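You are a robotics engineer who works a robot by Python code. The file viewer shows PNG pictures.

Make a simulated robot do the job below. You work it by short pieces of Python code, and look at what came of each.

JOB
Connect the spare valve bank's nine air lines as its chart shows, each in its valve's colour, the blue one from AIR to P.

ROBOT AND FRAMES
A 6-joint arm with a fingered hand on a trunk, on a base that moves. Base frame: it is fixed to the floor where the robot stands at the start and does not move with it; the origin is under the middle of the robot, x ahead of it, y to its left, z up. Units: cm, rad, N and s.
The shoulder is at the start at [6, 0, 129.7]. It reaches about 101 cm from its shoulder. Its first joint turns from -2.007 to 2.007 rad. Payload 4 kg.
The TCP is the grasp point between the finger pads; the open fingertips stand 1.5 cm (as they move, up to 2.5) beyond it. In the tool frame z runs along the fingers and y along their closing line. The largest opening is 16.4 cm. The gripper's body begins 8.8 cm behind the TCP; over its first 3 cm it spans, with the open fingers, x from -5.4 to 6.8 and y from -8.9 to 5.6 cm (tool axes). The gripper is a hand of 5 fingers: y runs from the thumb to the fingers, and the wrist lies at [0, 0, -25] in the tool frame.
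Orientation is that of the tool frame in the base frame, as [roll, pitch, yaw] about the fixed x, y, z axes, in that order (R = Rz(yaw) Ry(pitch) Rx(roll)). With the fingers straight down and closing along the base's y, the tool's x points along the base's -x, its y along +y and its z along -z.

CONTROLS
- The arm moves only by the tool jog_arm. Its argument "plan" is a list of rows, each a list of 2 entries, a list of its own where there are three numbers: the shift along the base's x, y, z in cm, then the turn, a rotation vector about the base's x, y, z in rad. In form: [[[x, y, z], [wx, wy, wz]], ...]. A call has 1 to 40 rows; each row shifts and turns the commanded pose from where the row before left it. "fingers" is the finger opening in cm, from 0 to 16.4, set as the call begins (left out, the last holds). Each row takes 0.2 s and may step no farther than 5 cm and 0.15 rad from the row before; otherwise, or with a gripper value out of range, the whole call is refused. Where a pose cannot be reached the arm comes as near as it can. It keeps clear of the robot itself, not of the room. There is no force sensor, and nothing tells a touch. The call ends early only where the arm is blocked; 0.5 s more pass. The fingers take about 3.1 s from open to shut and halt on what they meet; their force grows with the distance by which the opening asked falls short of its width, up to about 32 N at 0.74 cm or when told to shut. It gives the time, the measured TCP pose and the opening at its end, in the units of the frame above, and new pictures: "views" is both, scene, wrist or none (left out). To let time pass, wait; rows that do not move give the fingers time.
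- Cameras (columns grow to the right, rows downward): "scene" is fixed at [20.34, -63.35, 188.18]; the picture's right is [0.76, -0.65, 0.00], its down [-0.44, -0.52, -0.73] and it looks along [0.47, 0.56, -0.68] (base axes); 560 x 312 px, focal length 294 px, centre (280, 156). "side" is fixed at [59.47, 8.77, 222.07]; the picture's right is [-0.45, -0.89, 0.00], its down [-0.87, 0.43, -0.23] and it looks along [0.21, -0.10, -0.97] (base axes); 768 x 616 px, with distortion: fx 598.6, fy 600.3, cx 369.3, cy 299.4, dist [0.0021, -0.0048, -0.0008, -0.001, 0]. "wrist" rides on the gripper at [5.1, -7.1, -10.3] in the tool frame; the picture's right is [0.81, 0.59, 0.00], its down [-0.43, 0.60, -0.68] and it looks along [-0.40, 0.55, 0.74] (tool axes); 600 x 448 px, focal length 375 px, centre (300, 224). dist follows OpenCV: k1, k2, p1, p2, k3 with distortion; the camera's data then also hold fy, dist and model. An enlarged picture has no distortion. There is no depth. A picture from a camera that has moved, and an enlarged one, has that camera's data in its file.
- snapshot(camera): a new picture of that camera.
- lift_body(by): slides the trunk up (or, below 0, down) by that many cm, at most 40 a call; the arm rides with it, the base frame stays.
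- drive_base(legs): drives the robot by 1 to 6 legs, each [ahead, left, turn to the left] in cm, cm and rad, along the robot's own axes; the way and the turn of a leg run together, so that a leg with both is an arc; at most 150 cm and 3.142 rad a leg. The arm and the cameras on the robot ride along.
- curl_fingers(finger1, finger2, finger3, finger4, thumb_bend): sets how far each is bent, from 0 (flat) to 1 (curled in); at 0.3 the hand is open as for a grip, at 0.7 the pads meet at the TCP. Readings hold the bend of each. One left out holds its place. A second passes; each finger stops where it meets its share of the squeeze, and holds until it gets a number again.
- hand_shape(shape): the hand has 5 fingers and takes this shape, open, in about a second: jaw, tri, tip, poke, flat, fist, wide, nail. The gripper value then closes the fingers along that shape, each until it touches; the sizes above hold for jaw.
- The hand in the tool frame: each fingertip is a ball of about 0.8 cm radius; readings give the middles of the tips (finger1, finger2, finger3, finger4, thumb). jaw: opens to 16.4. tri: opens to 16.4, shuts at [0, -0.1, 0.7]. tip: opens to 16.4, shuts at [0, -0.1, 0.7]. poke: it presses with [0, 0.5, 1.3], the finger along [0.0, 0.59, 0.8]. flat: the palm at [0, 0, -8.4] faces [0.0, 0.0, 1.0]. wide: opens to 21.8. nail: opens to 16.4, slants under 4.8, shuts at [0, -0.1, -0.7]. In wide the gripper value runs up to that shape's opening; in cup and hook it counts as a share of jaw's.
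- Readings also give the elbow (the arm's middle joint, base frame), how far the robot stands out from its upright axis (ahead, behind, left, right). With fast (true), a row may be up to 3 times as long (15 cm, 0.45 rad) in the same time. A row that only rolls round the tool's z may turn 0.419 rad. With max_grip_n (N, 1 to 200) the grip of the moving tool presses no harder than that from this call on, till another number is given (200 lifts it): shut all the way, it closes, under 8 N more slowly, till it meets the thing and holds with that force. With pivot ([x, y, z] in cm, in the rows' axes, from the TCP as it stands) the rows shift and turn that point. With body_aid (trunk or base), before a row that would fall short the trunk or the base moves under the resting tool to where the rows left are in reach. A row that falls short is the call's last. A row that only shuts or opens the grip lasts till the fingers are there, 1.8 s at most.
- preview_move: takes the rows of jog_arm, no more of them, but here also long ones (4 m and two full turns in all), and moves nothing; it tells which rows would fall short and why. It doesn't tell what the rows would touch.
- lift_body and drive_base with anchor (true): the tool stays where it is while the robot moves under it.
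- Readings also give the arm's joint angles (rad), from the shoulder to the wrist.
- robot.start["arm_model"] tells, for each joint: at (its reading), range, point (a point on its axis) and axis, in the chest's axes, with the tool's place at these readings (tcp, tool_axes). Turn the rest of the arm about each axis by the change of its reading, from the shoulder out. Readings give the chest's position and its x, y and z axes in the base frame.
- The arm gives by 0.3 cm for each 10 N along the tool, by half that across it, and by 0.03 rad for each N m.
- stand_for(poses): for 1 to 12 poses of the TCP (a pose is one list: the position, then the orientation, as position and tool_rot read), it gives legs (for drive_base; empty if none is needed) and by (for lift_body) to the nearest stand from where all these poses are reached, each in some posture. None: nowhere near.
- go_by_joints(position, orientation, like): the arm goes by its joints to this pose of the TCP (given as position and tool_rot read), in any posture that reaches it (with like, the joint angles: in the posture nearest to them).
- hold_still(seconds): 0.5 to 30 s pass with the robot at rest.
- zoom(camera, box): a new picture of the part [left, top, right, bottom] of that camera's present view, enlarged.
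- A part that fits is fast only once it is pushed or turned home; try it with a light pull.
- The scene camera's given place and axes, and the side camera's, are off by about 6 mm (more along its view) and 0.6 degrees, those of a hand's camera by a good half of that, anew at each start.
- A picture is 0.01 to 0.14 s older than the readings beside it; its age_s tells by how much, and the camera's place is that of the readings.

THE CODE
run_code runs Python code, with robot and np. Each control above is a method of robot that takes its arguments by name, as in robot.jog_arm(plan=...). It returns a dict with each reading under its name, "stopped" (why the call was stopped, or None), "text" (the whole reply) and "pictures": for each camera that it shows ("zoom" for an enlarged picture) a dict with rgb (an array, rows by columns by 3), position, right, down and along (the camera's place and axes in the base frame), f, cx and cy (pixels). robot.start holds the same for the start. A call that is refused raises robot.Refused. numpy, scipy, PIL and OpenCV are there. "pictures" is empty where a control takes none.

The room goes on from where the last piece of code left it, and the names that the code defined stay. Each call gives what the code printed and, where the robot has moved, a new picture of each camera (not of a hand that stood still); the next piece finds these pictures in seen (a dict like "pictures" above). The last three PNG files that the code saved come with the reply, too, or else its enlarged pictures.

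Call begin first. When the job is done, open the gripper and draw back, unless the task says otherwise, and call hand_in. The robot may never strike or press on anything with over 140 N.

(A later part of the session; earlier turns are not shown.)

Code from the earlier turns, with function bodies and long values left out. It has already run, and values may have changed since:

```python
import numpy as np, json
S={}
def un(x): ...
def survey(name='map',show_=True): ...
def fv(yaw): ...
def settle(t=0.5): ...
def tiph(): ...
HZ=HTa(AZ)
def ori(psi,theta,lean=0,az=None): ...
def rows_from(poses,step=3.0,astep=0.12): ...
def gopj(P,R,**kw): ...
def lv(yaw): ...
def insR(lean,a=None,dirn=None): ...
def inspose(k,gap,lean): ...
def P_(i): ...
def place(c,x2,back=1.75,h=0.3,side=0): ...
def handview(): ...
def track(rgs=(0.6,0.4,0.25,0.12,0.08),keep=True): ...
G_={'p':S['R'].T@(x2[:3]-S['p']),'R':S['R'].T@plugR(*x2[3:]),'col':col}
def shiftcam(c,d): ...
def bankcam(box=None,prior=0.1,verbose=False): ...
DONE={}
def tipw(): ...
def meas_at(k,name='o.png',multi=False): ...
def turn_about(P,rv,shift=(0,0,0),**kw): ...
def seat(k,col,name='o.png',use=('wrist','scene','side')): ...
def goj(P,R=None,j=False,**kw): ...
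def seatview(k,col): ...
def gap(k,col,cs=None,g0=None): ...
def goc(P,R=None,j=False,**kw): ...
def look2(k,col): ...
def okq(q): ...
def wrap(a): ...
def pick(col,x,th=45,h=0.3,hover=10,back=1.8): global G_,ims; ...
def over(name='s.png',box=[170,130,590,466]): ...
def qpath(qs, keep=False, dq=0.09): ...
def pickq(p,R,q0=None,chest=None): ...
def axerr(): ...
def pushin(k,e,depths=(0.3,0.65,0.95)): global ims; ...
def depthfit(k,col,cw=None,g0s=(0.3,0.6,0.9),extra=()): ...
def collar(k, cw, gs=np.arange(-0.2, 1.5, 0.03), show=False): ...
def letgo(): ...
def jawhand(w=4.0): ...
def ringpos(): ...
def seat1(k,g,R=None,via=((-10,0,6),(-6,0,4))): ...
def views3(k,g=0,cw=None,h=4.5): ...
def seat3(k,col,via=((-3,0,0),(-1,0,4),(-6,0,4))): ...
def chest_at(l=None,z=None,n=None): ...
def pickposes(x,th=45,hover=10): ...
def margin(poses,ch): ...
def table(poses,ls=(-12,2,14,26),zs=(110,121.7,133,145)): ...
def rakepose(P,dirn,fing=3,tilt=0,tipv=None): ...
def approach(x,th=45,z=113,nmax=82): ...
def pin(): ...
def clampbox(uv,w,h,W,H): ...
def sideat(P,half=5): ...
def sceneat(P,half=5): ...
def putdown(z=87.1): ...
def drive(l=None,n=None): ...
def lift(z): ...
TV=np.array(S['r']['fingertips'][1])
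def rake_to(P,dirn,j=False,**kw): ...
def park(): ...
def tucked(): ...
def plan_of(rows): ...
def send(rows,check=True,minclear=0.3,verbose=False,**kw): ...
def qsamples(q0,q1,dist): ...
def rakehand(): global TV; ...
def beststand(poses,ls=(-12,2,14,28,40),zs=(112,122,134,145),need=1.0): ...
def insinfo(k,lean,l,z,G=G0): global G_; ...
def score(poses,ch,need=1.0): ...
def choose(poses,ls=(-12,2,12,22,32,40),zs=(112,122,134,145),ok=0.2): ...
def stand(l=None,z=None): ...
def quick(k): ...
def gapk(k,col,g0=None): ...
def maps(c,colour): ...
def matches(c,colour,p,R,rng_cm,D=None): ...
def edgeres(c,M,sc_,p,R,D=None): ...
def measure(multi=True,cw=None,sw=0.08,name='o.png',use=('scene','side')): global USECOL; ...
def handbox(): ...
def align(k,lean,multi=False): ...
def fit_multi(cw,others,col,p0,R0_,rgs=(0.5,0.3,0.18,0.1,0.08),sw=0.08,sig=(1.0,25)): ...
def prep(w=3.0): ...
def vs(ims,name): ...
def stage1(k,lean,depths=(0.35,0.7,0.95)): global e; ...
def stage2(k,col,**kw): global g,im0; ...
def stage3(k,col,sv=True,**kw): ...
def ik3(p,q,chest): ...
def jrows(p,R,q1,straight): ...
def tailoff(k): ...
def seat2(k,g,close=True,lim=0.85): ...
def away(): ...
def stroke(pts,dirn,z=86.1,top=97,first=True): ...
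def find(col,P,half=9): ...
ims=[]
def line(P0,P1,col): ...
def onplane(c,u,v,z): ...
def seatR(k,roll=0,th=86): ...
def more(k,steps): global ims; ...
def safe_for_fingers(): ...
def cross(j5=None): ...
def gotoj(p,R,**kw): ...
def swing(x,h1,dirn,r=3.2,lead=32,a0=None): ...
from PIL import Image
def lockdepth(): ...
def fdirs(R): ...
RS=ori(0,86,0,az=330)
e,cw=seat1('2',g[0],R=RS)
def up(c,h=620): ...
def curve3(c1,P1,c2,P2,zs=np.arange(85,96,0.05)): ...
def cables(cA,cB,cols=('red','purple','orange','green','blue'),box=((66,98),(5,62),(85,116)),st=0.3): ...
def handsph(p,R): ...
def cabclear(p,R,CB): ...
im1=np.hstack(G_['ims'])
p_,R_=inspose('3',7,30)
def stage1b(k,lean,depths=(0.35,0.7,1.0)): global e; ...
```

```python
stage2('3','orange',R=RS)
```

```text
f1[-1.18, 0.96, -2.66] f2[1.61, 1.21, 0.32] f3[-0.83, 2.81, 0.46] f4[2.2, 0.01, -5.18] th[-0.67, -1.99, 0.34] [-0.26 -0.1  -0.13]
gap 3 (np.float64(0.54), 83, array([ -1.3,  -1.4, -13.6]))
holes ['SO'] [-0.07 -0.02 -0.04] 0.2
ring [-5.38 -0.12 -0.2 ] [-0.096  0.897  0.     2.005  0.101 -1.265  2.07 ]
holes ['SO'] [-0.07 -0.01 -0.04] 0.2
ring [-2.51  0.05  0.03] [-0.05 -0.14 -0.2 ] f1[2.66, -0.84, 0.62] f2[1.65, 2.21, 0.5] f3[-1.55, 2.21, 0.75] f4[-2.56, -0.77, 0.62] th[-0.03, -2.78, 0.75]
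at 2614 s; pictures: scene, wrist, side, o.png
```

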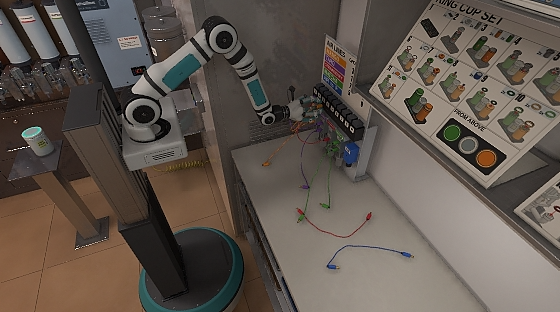

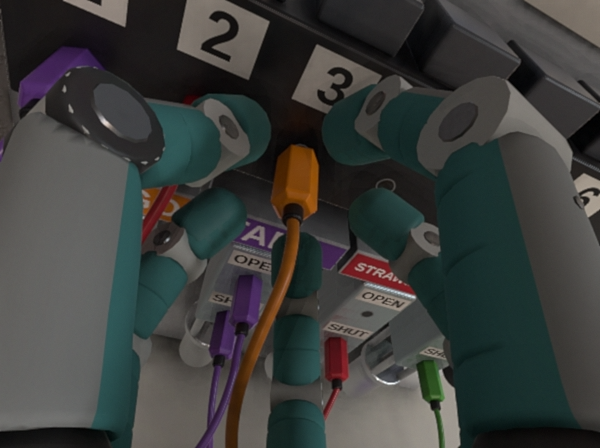

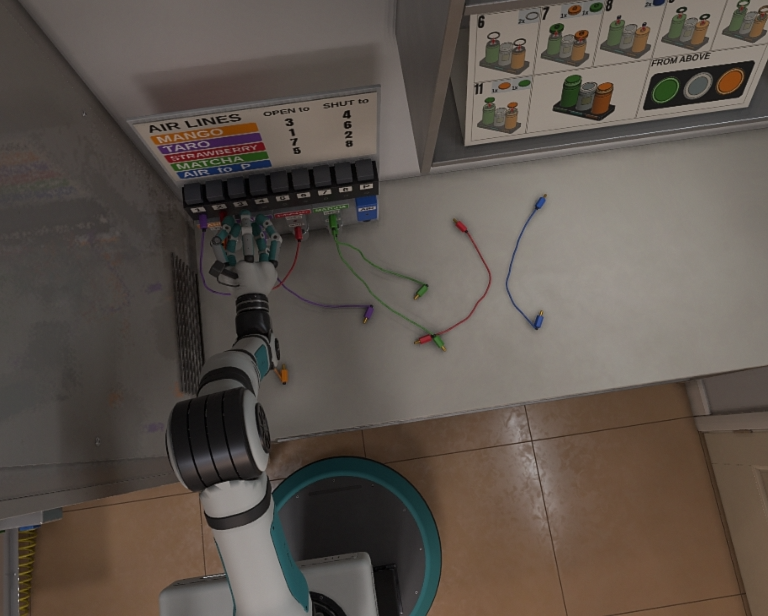

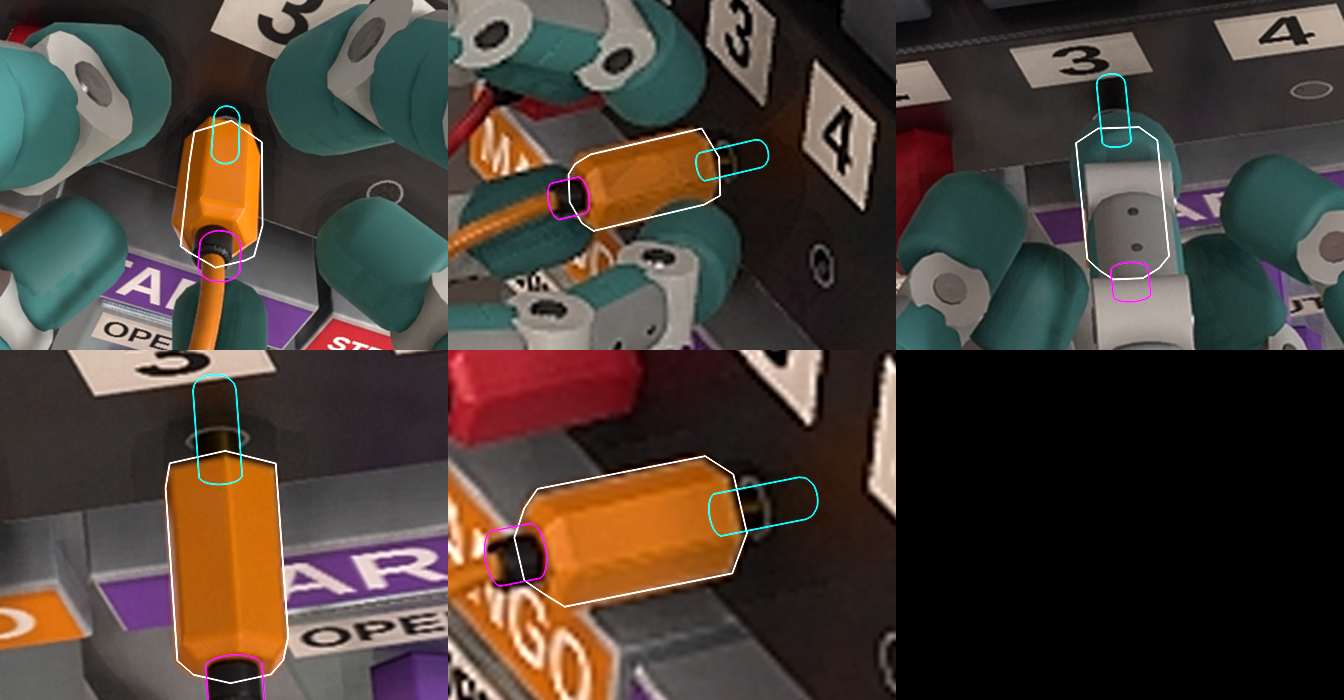

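```python
stage3('3','orange',sv=False)
if '3' in DONE:
    away();park();out=survey()
```

```text
closed [1.11 1.31 1.25 1.17 1.12] tail off [ 0.05 -0.19]
  now [-0.01 -0.01]
push (moved, give) [(0.01, -0.19), (0.11, -0.29), (0.08, -0.52), (0.11, -0.69), ('w90', 0.13, -0.67), ('w180', 0.13, -0.67), ('w270', 0.16, -0.64), ('w0', 0.14, -0.66), ('w90', 0.16, -0.64), ('w180', 0.28, -0.52), (0.28, -0.52), (0.33, -0.67), ('w90', 0.33, -0.67), ('w180', 0.26, -0.74), ('w270', 0.45, -0.55), ('w0', 0.51, -0.49), (0.51, -0.49), (0.54, -0.66), (0.55, -0.85), (0.58, -1.02)]
rest 0.52 pulled 0.50 back 0.51
gap 3 (np.float64(-0.07), 84, array([ 1.2,  1.6, -9.9]))
dict_keys(['GS', 'GO', 'MS', 'MO', 'TS', 'TO', '1', 'SS', '2', '3'])
0 blue [ 76.49 -15.22] -28.7 (146, 0.011)
1 blue [104.81 -21.87] -42.8 (140, 0.007)
2 green [85.59 11.87] 128.6 (148, 0.018)
3 green [72.95  8.44] -152.7 (160, 0.012)
4 orange [72.69 44.84] -3.9 (146, 0.029)
5 purple [81.9  24.63] 148.1 (148, 0.011)
6 red [74.78 13.26] 102.5 (160, 0.013)
7 red [101.77  -0.28] 34.8 (156, 0.011)
at 2653 s; pictures: scene, wrist, side, o.png, map.png
```

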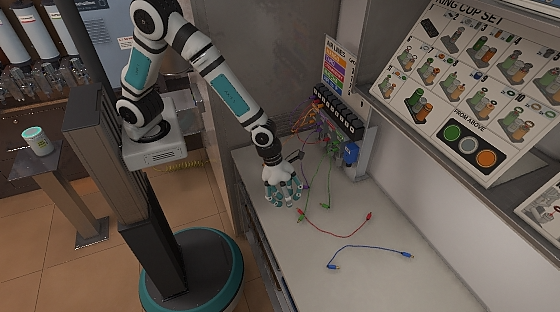

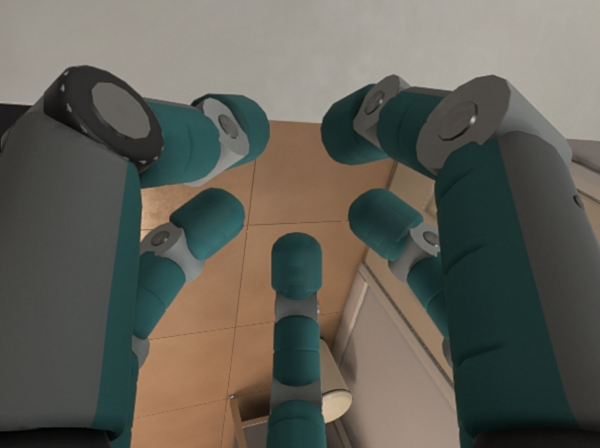

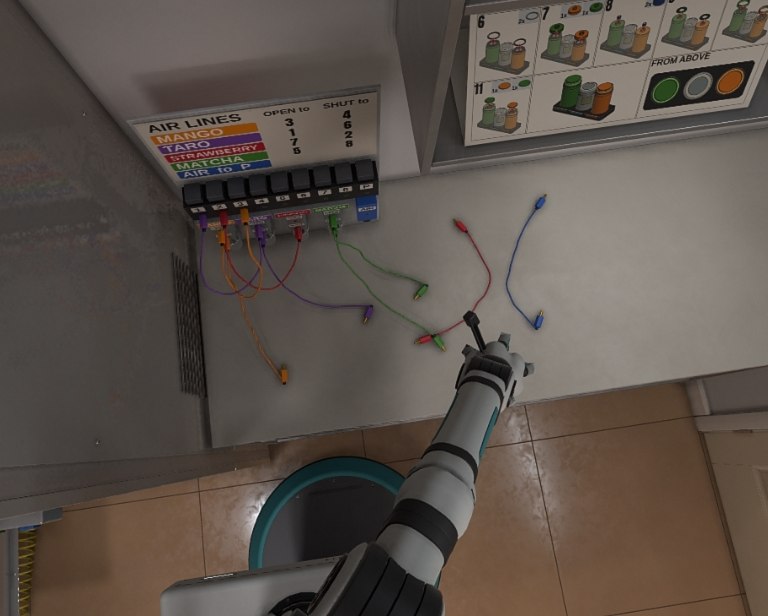

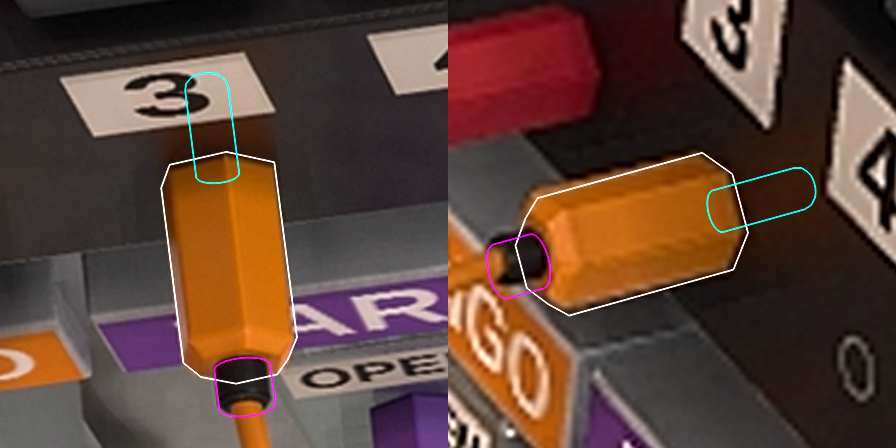

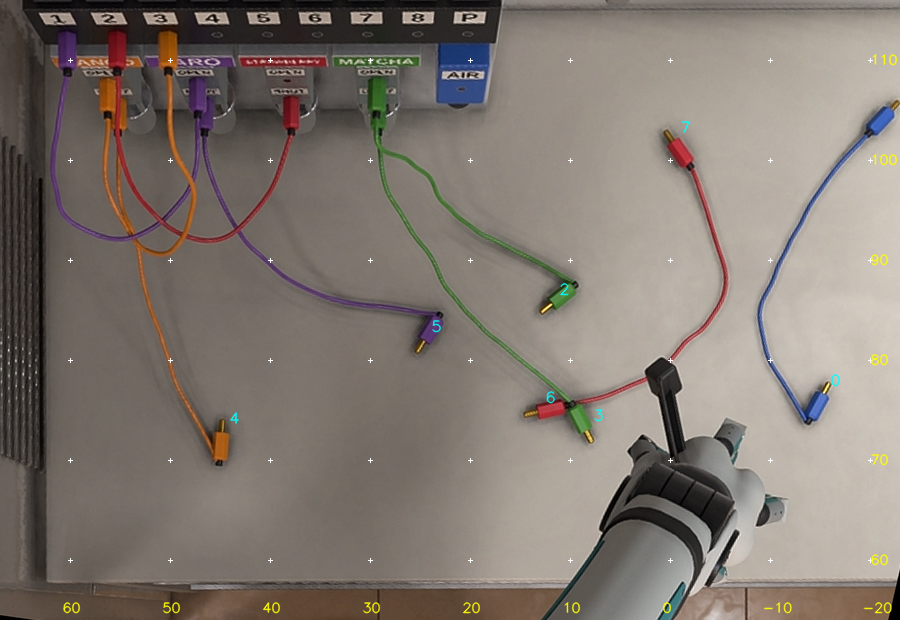

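```python
gopj([70,25,112],ori(-25,10,5),spin=True)
rakehand()
stroke([(73.0,48.9),(72.8,44),(73.6,39.5),(77.0,33.0)],10)
rake_to([72,5,110],10,j=True)
out=survey()
```

```text
f1[-1.29, 0.98, -2.5] f2[1.95, 1.37, -0.73] f3[-0.75, 2.24, -0.87] f4[2.11, 0.04, -4.96] th[-0.67, -2.13, -0.71] [0.89, 0.68, 0.69, 1.0, 0.58]
0 blue [ 76.5  -15.23] -28.8 (146, 0.009)
1 blue [104.81 -21.87] -42.8 (139, 0.006)
2 green [85.59 11.86] 128.7 (148, 0.018)
3 green [72.95  8.44] -152.8 (160, 0.012)
4 orange [79.  35.2] 72.7 (155, 0.013)
5 purple [81.9  24.63] 147.3 (154, 0.013)
6 red [74.78 13.26] 102.5 (160, 0.012)
7 red [101.77  -0.28] 34.8 (156, 0.011)
at 2694 s; pictures: scene, wrist, side, map.png
```

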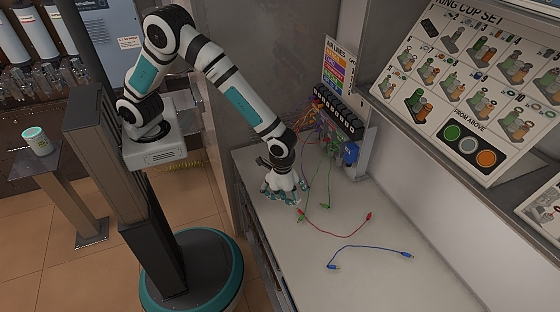

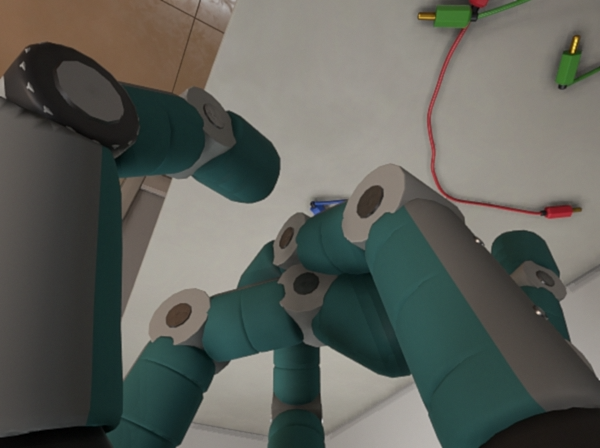

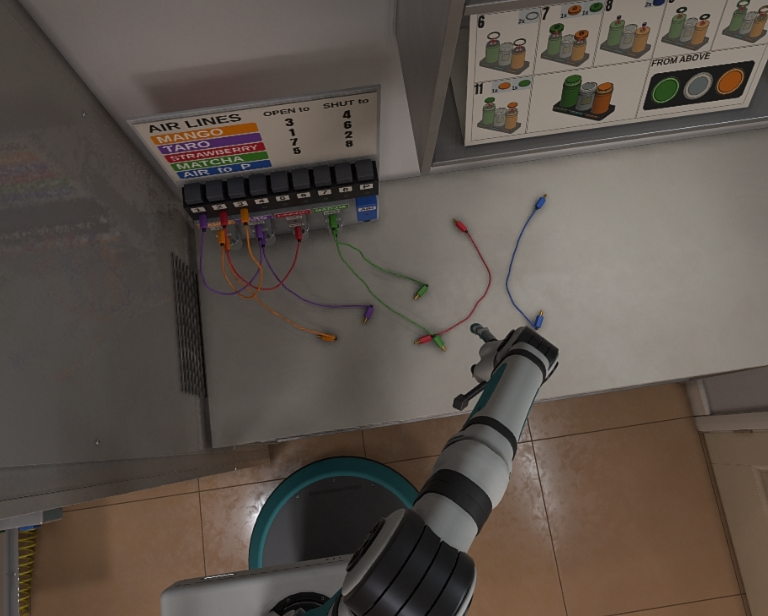

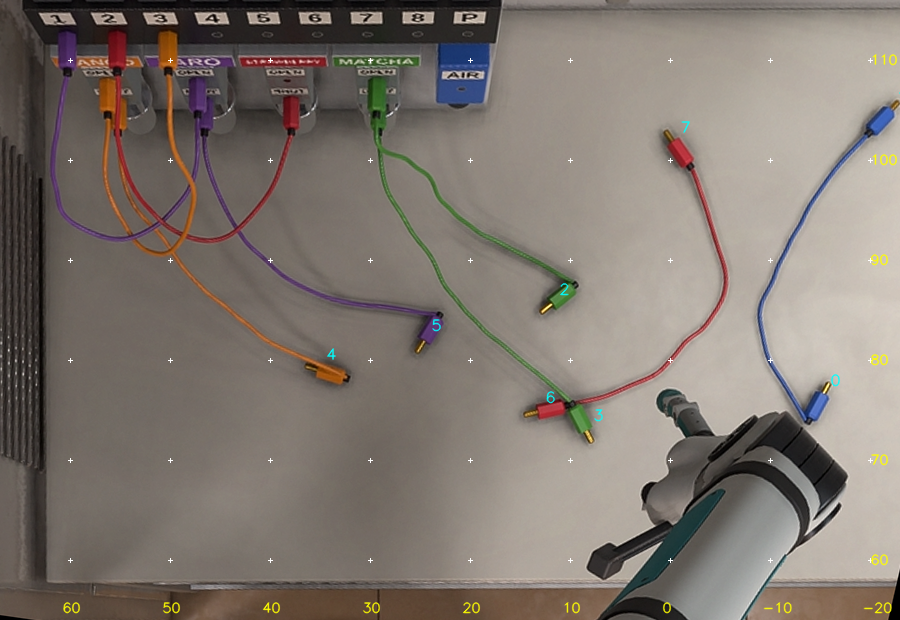

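```python
x=P_(4)
stroke([(75.8,32.6),(78.5,32.6),(80.0,33.2)],10)
rake_to([72,10,110],10,j=True)
x=find('orange',x[:2]);over()
```

```text
[(array([ 80.1,  35.7, 122.6]), (149, 0.015))]
at 2710 s; pictures: scene, wrist, side, s.png
```

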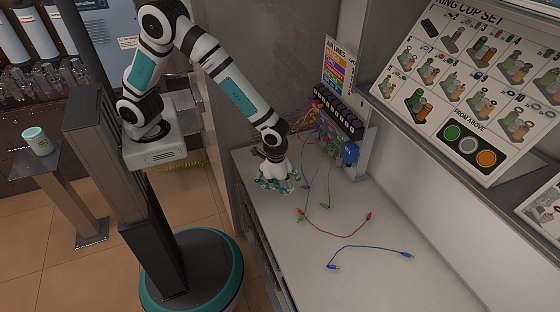

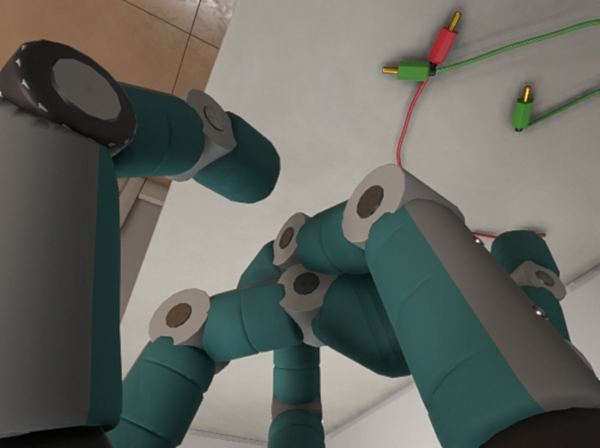

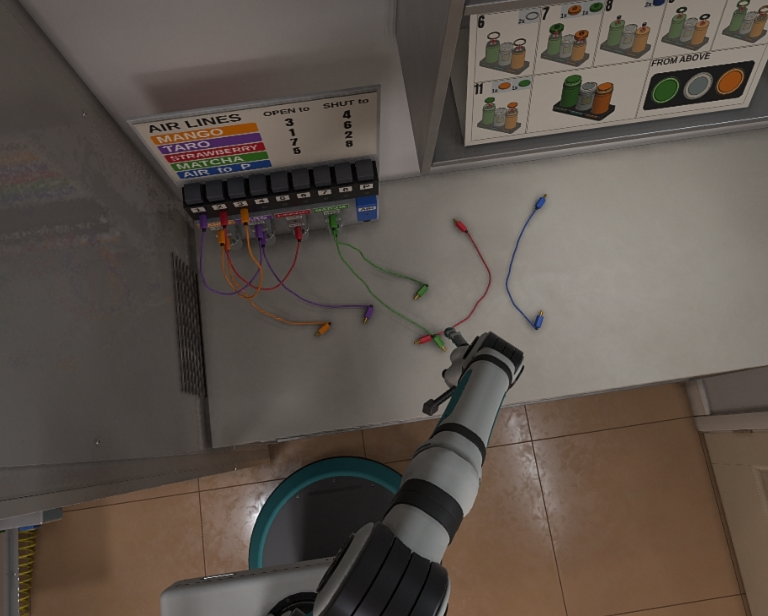

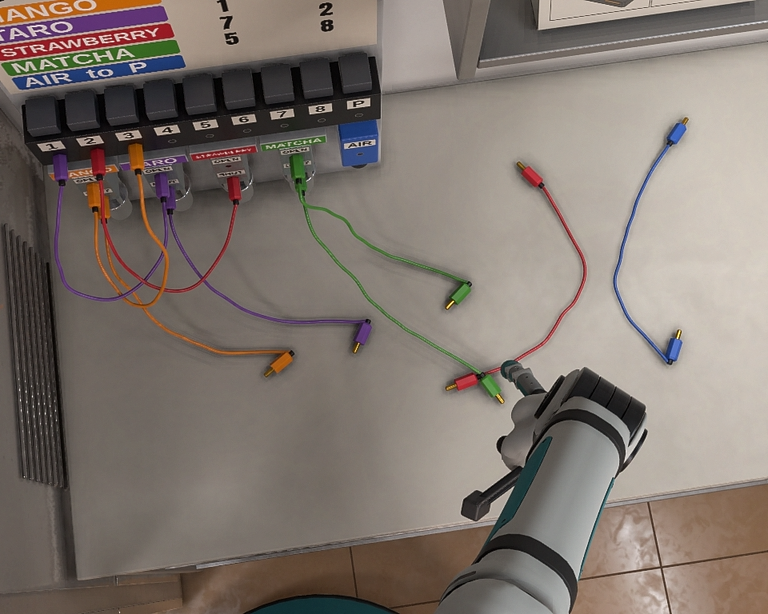

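```python
def arcstroke(x,spec,dirn,cen=None):
    C=x[:2]-3.3*fv(x[3])[:2] if cen is None else np.array(cen)
    A=np.array(spec,float);n=max(3,int(abs(A[-1,0]-A[0,0])/8)+1);a=np.linspace(A[0,0],A[-1,0],n)
    r=np.interp(a*np.sign(A[-1,0]-A[0,0]),A[:,0]*np.sign(A[-1,0]-A[0,0]),A[:,1])
    pts=[C+ri*np.array([np.cos(np.radians(ai)),np.sin(np.radians(ai))]) for ai,ri in zip(a,r)];print(np.round(pts[0],1),np.round(pts[-1],1))
    rake_to([min(pts[0][0],78),pts[0][1],110],dirn,j=True,spin=True);rake_to([min(pts[0][0],80),pts[0][1],97],dirn,j=True);rake_to([*pts[0],88.5],dirn);settle()
    dv=S['p']-S['cp'];pts=[p-dv[:2] for p in pts];z=86.1-dv[2]
    rake_to([*pts[0],z],dirn,step=0.6);settle();assert (S['p']-S['cp'])[2]-dv[2]<0.25,'landed on something'
    send(rows_from([rakepose([*p,z],dirn,1,0,TV) for p in pts[1:]+[pts[-1],pts[-3]]]))
    rake_to([*pts[-3],97],dirn,step=2)
arcstroke(x,[(103,5.4),(120,3.9),(140,3.6),(243,3.6)],10)
rake_to([72,10,110],10,j=True)
x=find('orange',x[:2]);over()
```

```text
[80.7 38.2] [80.3 29.8]
[(array([  81.6,   29.2, -101.1]), (162, 0.016))]
at 2727 s; pictures: scene, wrist, side, s.png
```

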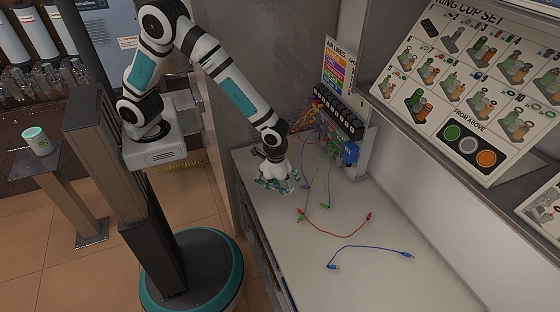

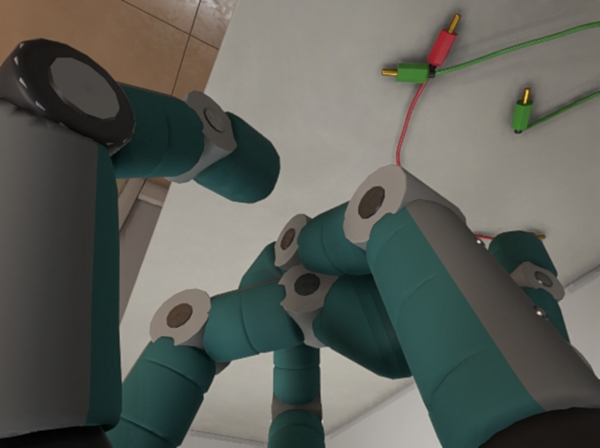

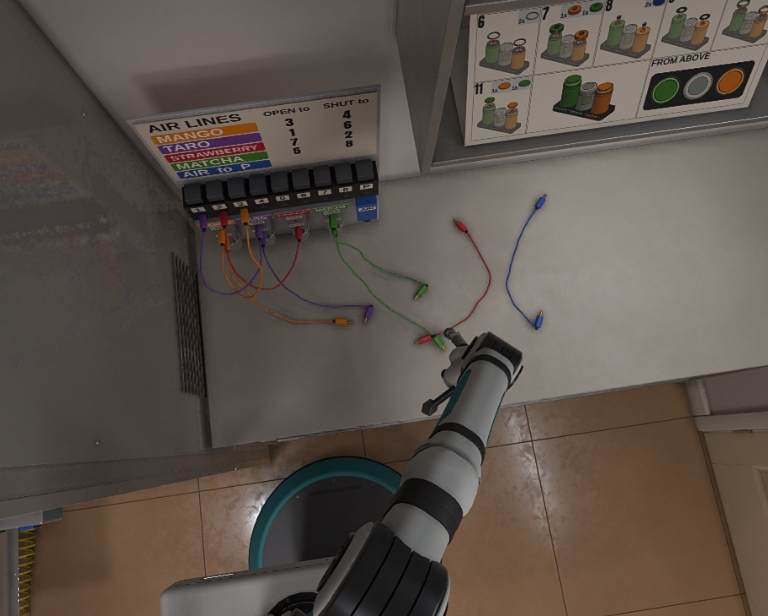

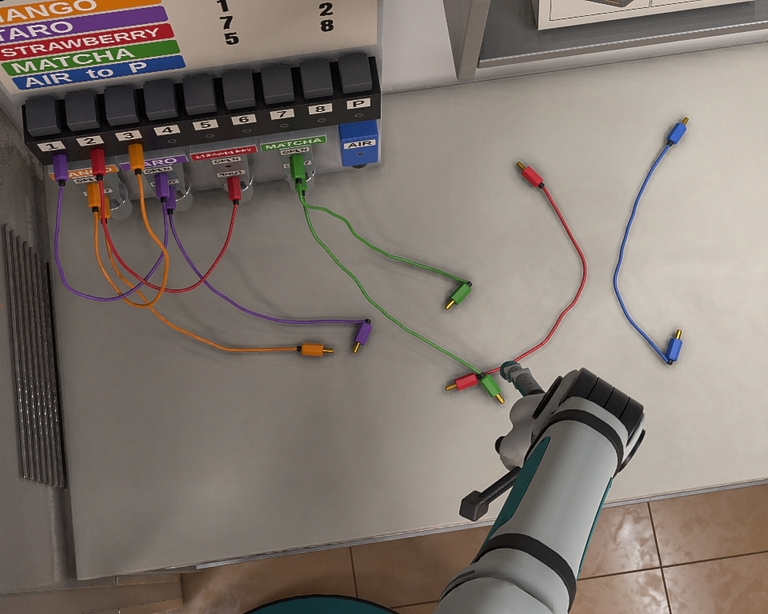

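```python
arcstroke(x,[(-133,3.6),(-104,3.6)],10)
rake_to([72,10,110],10,j=True)
x=find('orange',x[:2]);print(choose(pickposes(x)))
prep(3.0)
approach(x,z=104,nmax=75);over()
```

```text
[79.8 29.8] [81.4 28.9]
[(array([ 82.5,  29.2, -97.1]), (163, 0.011))]
(None, np.float64(0.45))
f1[-1.16, 0.89, -2.62] f2[1.83, 1.3, -0.81] f3[-0.61, 2.22, -0.68] f4[2.26, 0.09, -5.16] th[-0.64, -2.21, -0.76] [0.89, 0.69, 0.69, 1.0, 0.58]
at 2764 s; pictures: scene, wrist, side, s.png
```

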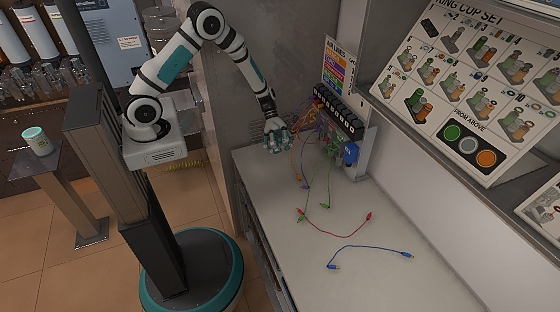

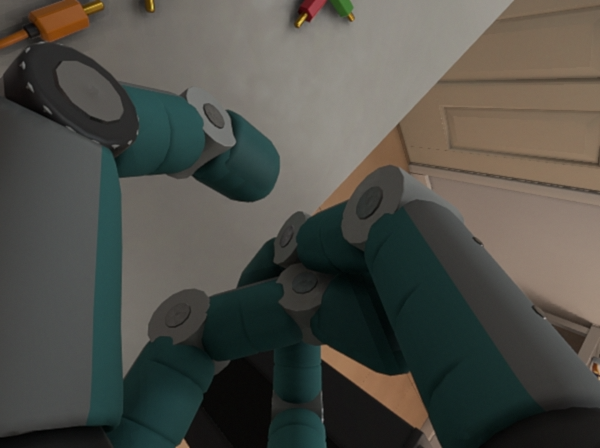

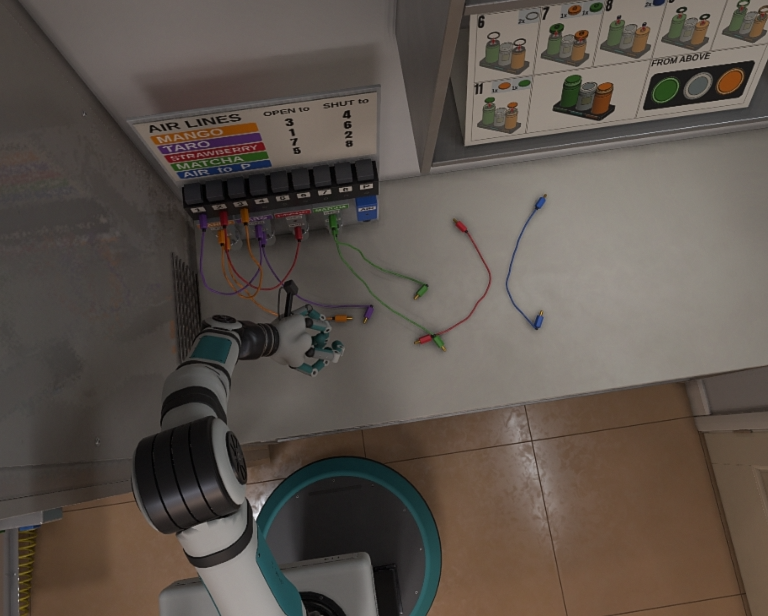

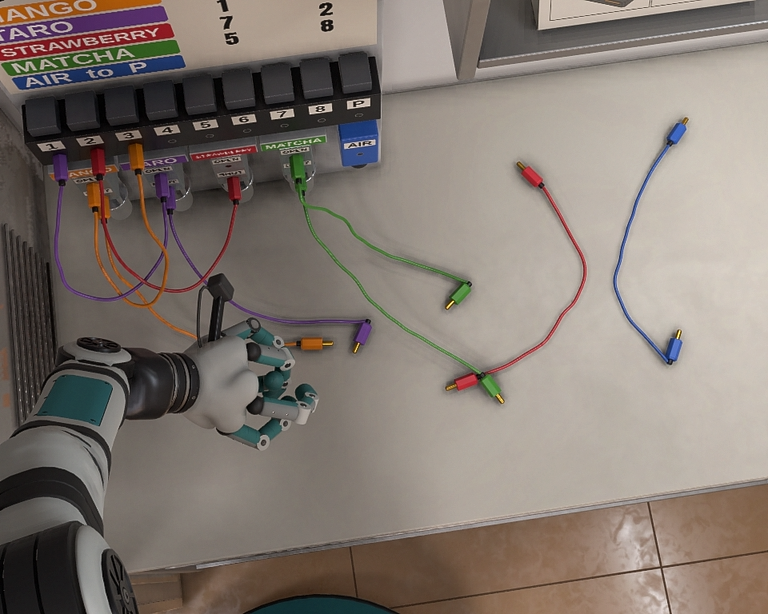

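```python
gopj([72,25,110],ori(-40,15,5),spin=True)
rakehand()
c_=x[:2]-1.45*fv(x[3])[:2];u=lv(x[3])[:2]
p0=c_+1.85*u;p1=c_-1.6*u+np.array([0,0.2])
print(p0,p1)
rake_to([78,p0[1],110],10,j=True,spin=True);rake_to([80,p0[1],97],10,j=True);rake_to([*p0,90],10)
stroke([p0,p1],10,first=False,top=90)
rake_to([78,30,97],10);rake_to([72,10,110],10,j=True)
x=find('orange',x[:2]);over()
```

```text
[84.522 30.379] [81.099 31.004]
[(array([  79.2,   30. , -109. ]), (161, 0.017))]
at 2788 s; pictures: scene, wrist, side, s.png
```

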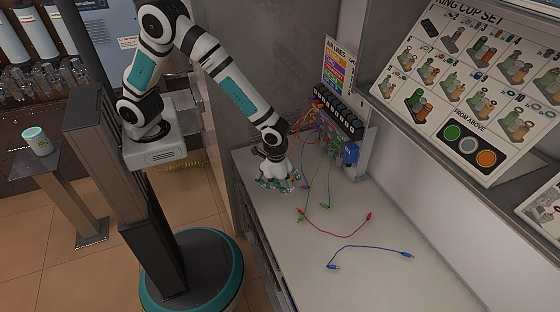

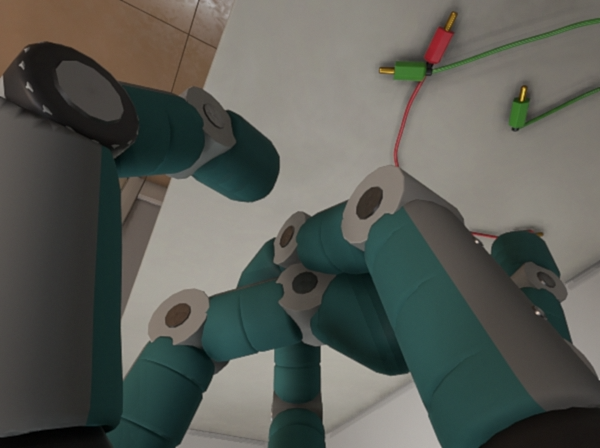

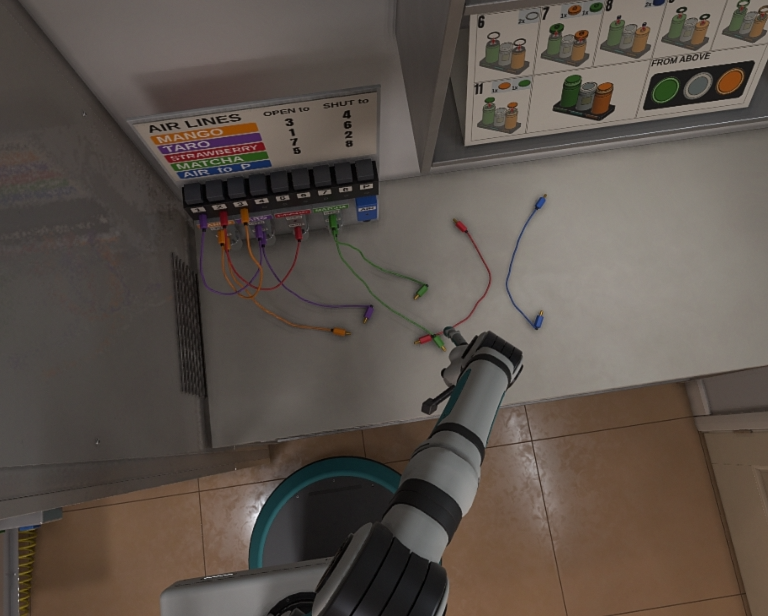

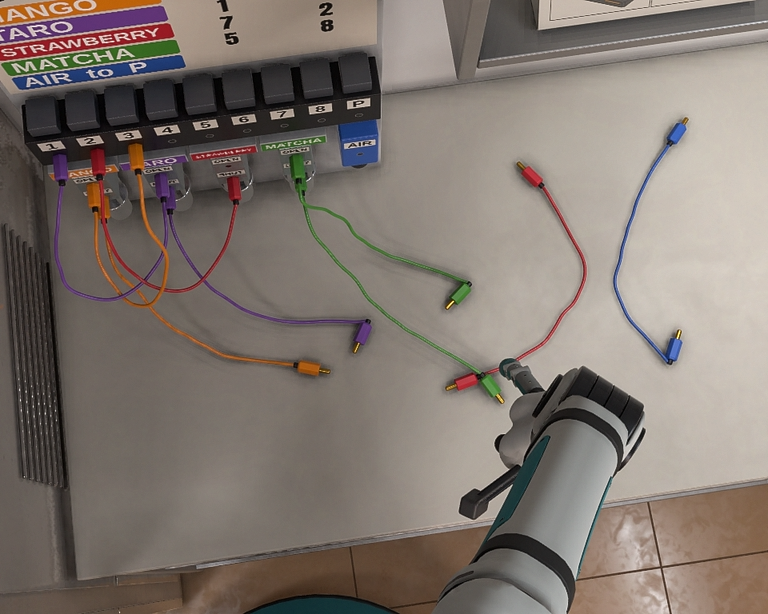

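```python
arcstroke(x,[(-141,3.6),(-110,3.6)],10)
rake_to([72,10,110],10,j=True)
x=find('orange',x[:2]);print(choose(pickposes(x)))
assert x[0]<81 and -108<x[3]<-85
prep(3.0)
approach(x,z=104,nmax=75)
pick('orange',x)
```

```text
[77.5 30.8] [79.  29.7]
[(array([  80.3,   29.9, -104.6]), (161, 0.018))]
(None, np.float64(0.38))
f1[-1.24, 0.93, -2.65] f2[1.92, 1.33, -0.76] f3[-0.68, 2.1, -0.6] f4[2.02, 0.05, -4.99] th[-0.71, -2.16, -0.66] [0.89, 0.69, 0.68, 1.0, 0.59]
look [  80.38   29.96   85.85 -104.78   -1.39    1.03] (108, 0.004)
down [-0.01  0.18 -0.21] f1[-1.15, 0.94, -2.83] f2[1.92, 1.33, -0.76] f3[-0.64, 2.23, -0.8] f4[2.17, 0.04, -5.25] th[-0.71, -2.16, -0.66]
closed f1[-1.2, 0.97, -2.71] f2[1.26, 1.03, 0.03] f3[-0.41, 2.44, 0.22] f4[2.17, 0.04, -5.25] th[-0.1, -0.05, -0.2]
lifted f1[-1.2, 0.97, -2.71] f2[1.08, 0.91, -0.12] f3[-0.43, 2.6, 0.24] f4[2.17, 0.04, -5.25] th[0.05, 0.28, -0.13]
measure: face [78.89 29.51 89.78] axis [-0.295 -0.955  0.027] | hand [0.6  1.53 2.23] [0.73 0.11 0.68] alpha 47 [39, 55, 92] [ 0.02  0.09 -0.07]
at 2839 s; pictures: scene, wrist, side, look.png, o.png
```

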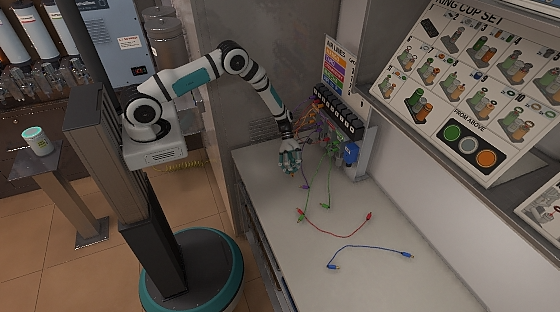

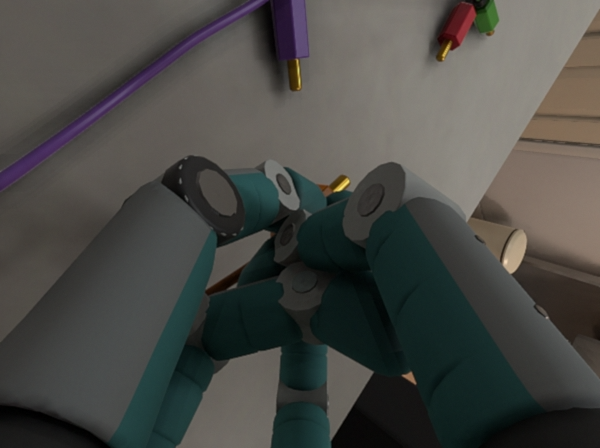

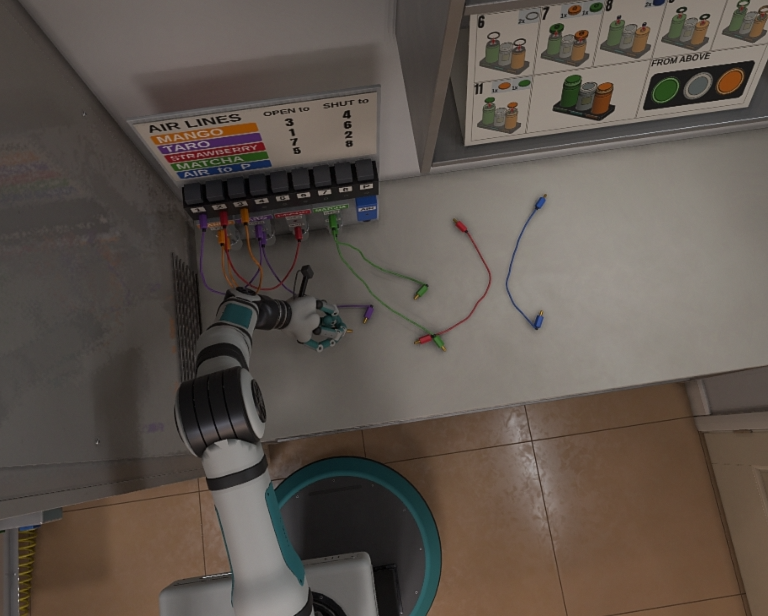

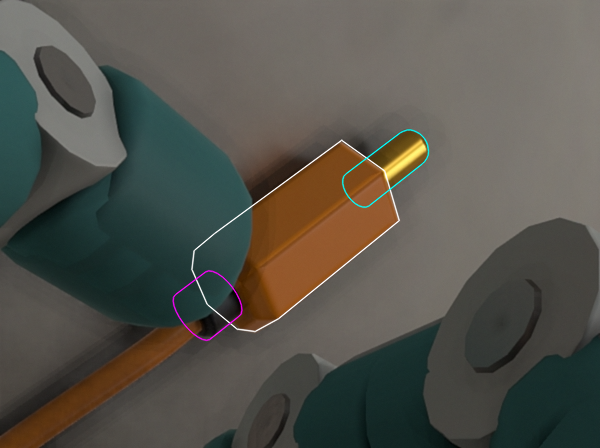

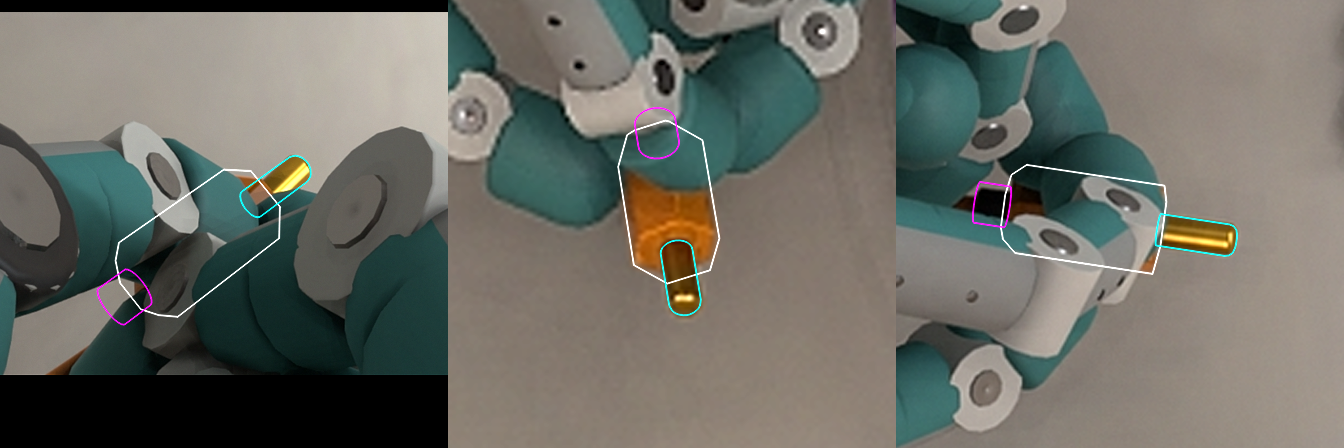

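```python
gopj([80,34,95],ori(-80,45,5));print(S['q'])
gopj([82,38,103],ori(-50,45,5));print(S['q']);settle();measure(name=None);im1=np.hstack(G_['ims']);print(tiph())
gopj([87,40.5,111],ori(-22,45,8));settle();measure(name=None);print(S['q'],tiph())
vs([im1[50:400],np.hstack(G_['ims'])[50:400]],'o.png');over()
```

```text
[-0.192  1.018  0.     1.768  1.845 -0.831  0.892]
[-0.204  0.74   0.     2.054  1.367 -0.653  0.894]
measure: face [ 82.37  35.1  101.84] axis [ 0.521 -0.854  0.015] | hand [0.72 1.54 2.12] [0.72 0.14 0.68] alpha 47 [38, 99, 44] [-0.12  0.06 -0.05]
f1[-1.2, 0.97, -2.71] f2[1.08, 0.91, -0.12] f3[-0.35, 2.61, 0.22] f4[2.17, 0.04, -5.25] th[0.05, 0.28, -0.13]
measure: face [ 88.81  38.25 109.76] axis [ 0.891 -0.453 -0.023] | hand [0.83 1.59 2.02] [0.7  0.09 0.71] alpha 45 [58, 70, 27] [-0.05  0.06 -0.08]
[-0.079  0.534  0.     2.119  0.693 -0.361  1.031] f1[-1.2, 0.97, -2.71] f2[1.08, 0.91, -0.12] f3[-0.35, 2.61, 0.22] f4[2.17, 0.04, -5.25] th[0.06, 0.23, -0.13]
at 2845 s; pictures: scene, wrist, side, o.png, s.png
```

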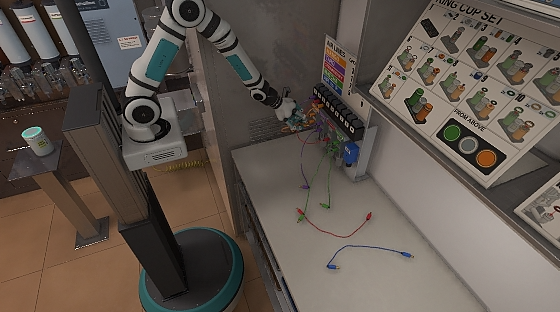

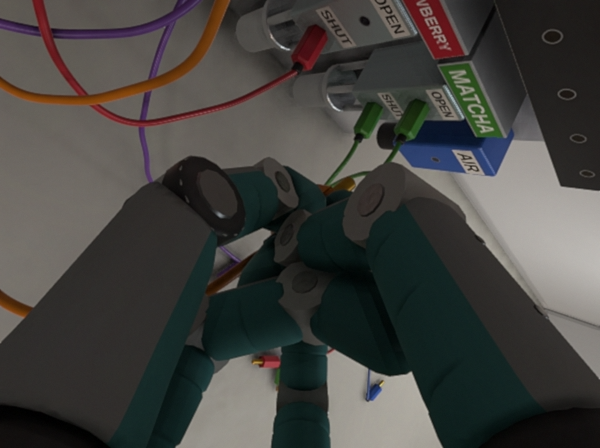

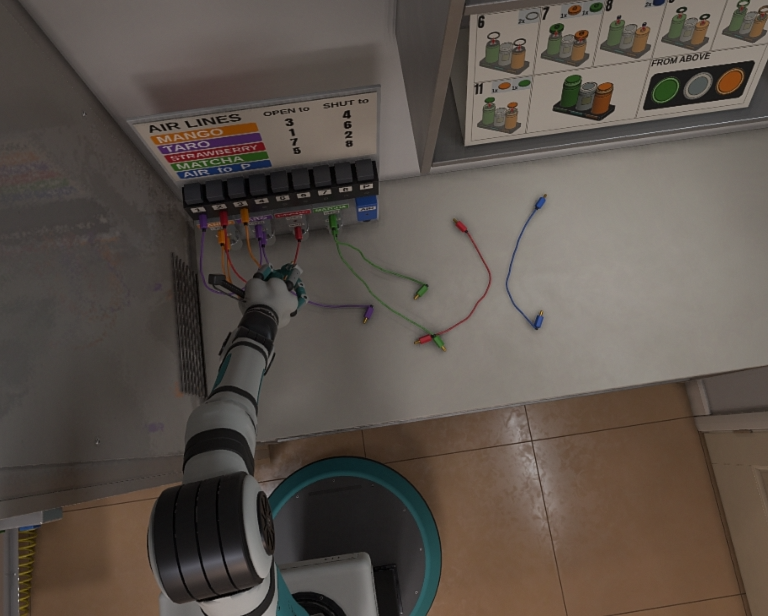

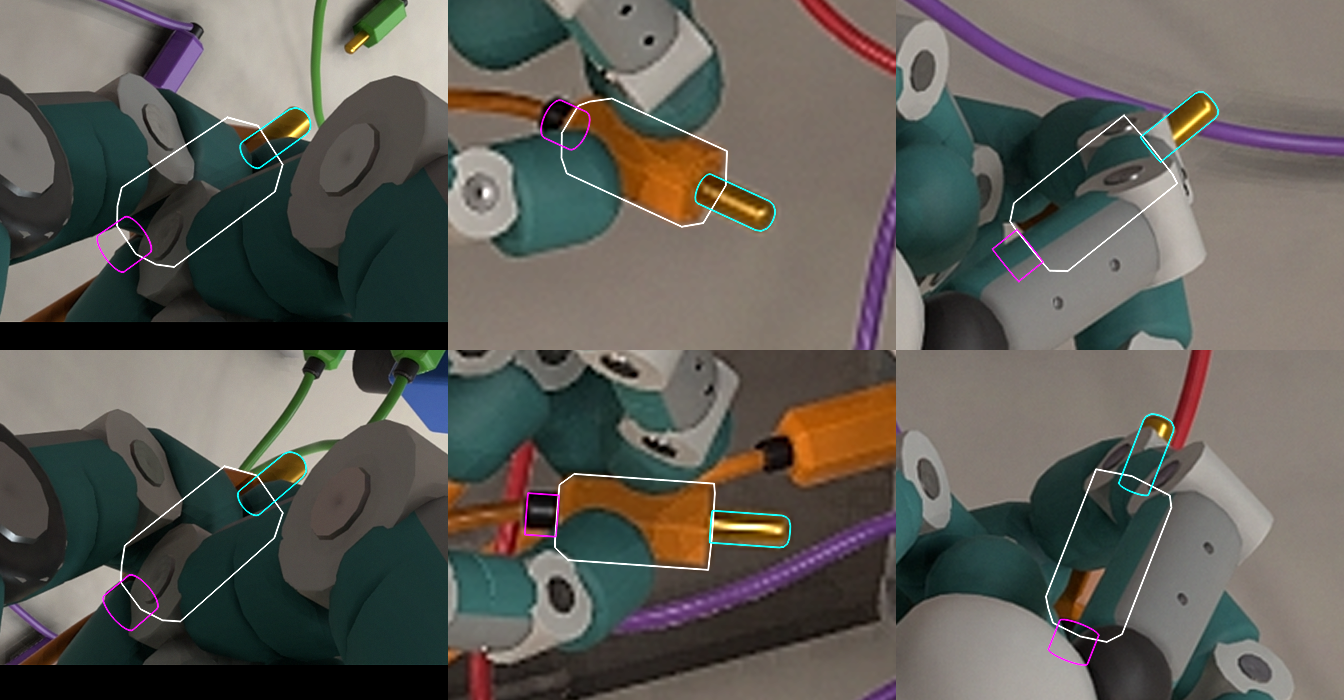

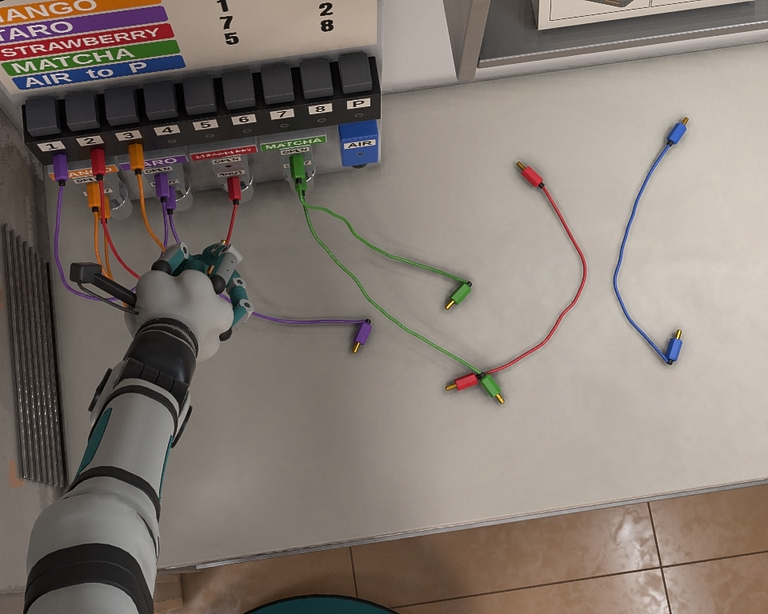

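```python
lockdepth()
print([insinfo('4',ln,41,134,G_) for ln in (25,30,35)])
p_,R_=inspose('4',6,30);gotoj(p_+[0,-1,0.5],R_);settle();measure(multi=False);print(S['q'],tiph());over()
```

```text
dep 14.308664710019386
[(np.float64(0.4), np.float64(0.49), np.float64(4.6), np.float64(0.15), np.float64(7.4)), (np.float64(0.48), np.float64(0.5), np.float64(4.6), np.float64(0.15), np.float64(7.4)), (np.float64(0.56), np.float64(0.51), np.float64(4.6), np.float64(0.15), np.float64(7.4))]
measure: face [ 93.2   40.4  113.19] axis [ 0.998 -0.044  0.039] | hand [0.85 1.61 1.98] [0.72 0.09 0.69] alpha 46 [23, 29, 27] [ 0.05  0.02 -0.05]
[ 0.161  0.553  0.     2.028  2.091  0.511 -0.75 ] f1[-1.2, 0.97, -2.71] f2[1.08, 0.91, -0.12] f3[-0.35, 2.61, 0.22] f4[2.17, 0.04, -5.25] th[0.05, 0.13, -0.18]
at 2850 s; pictures: scene, wrist, side, o.png, s.png
```

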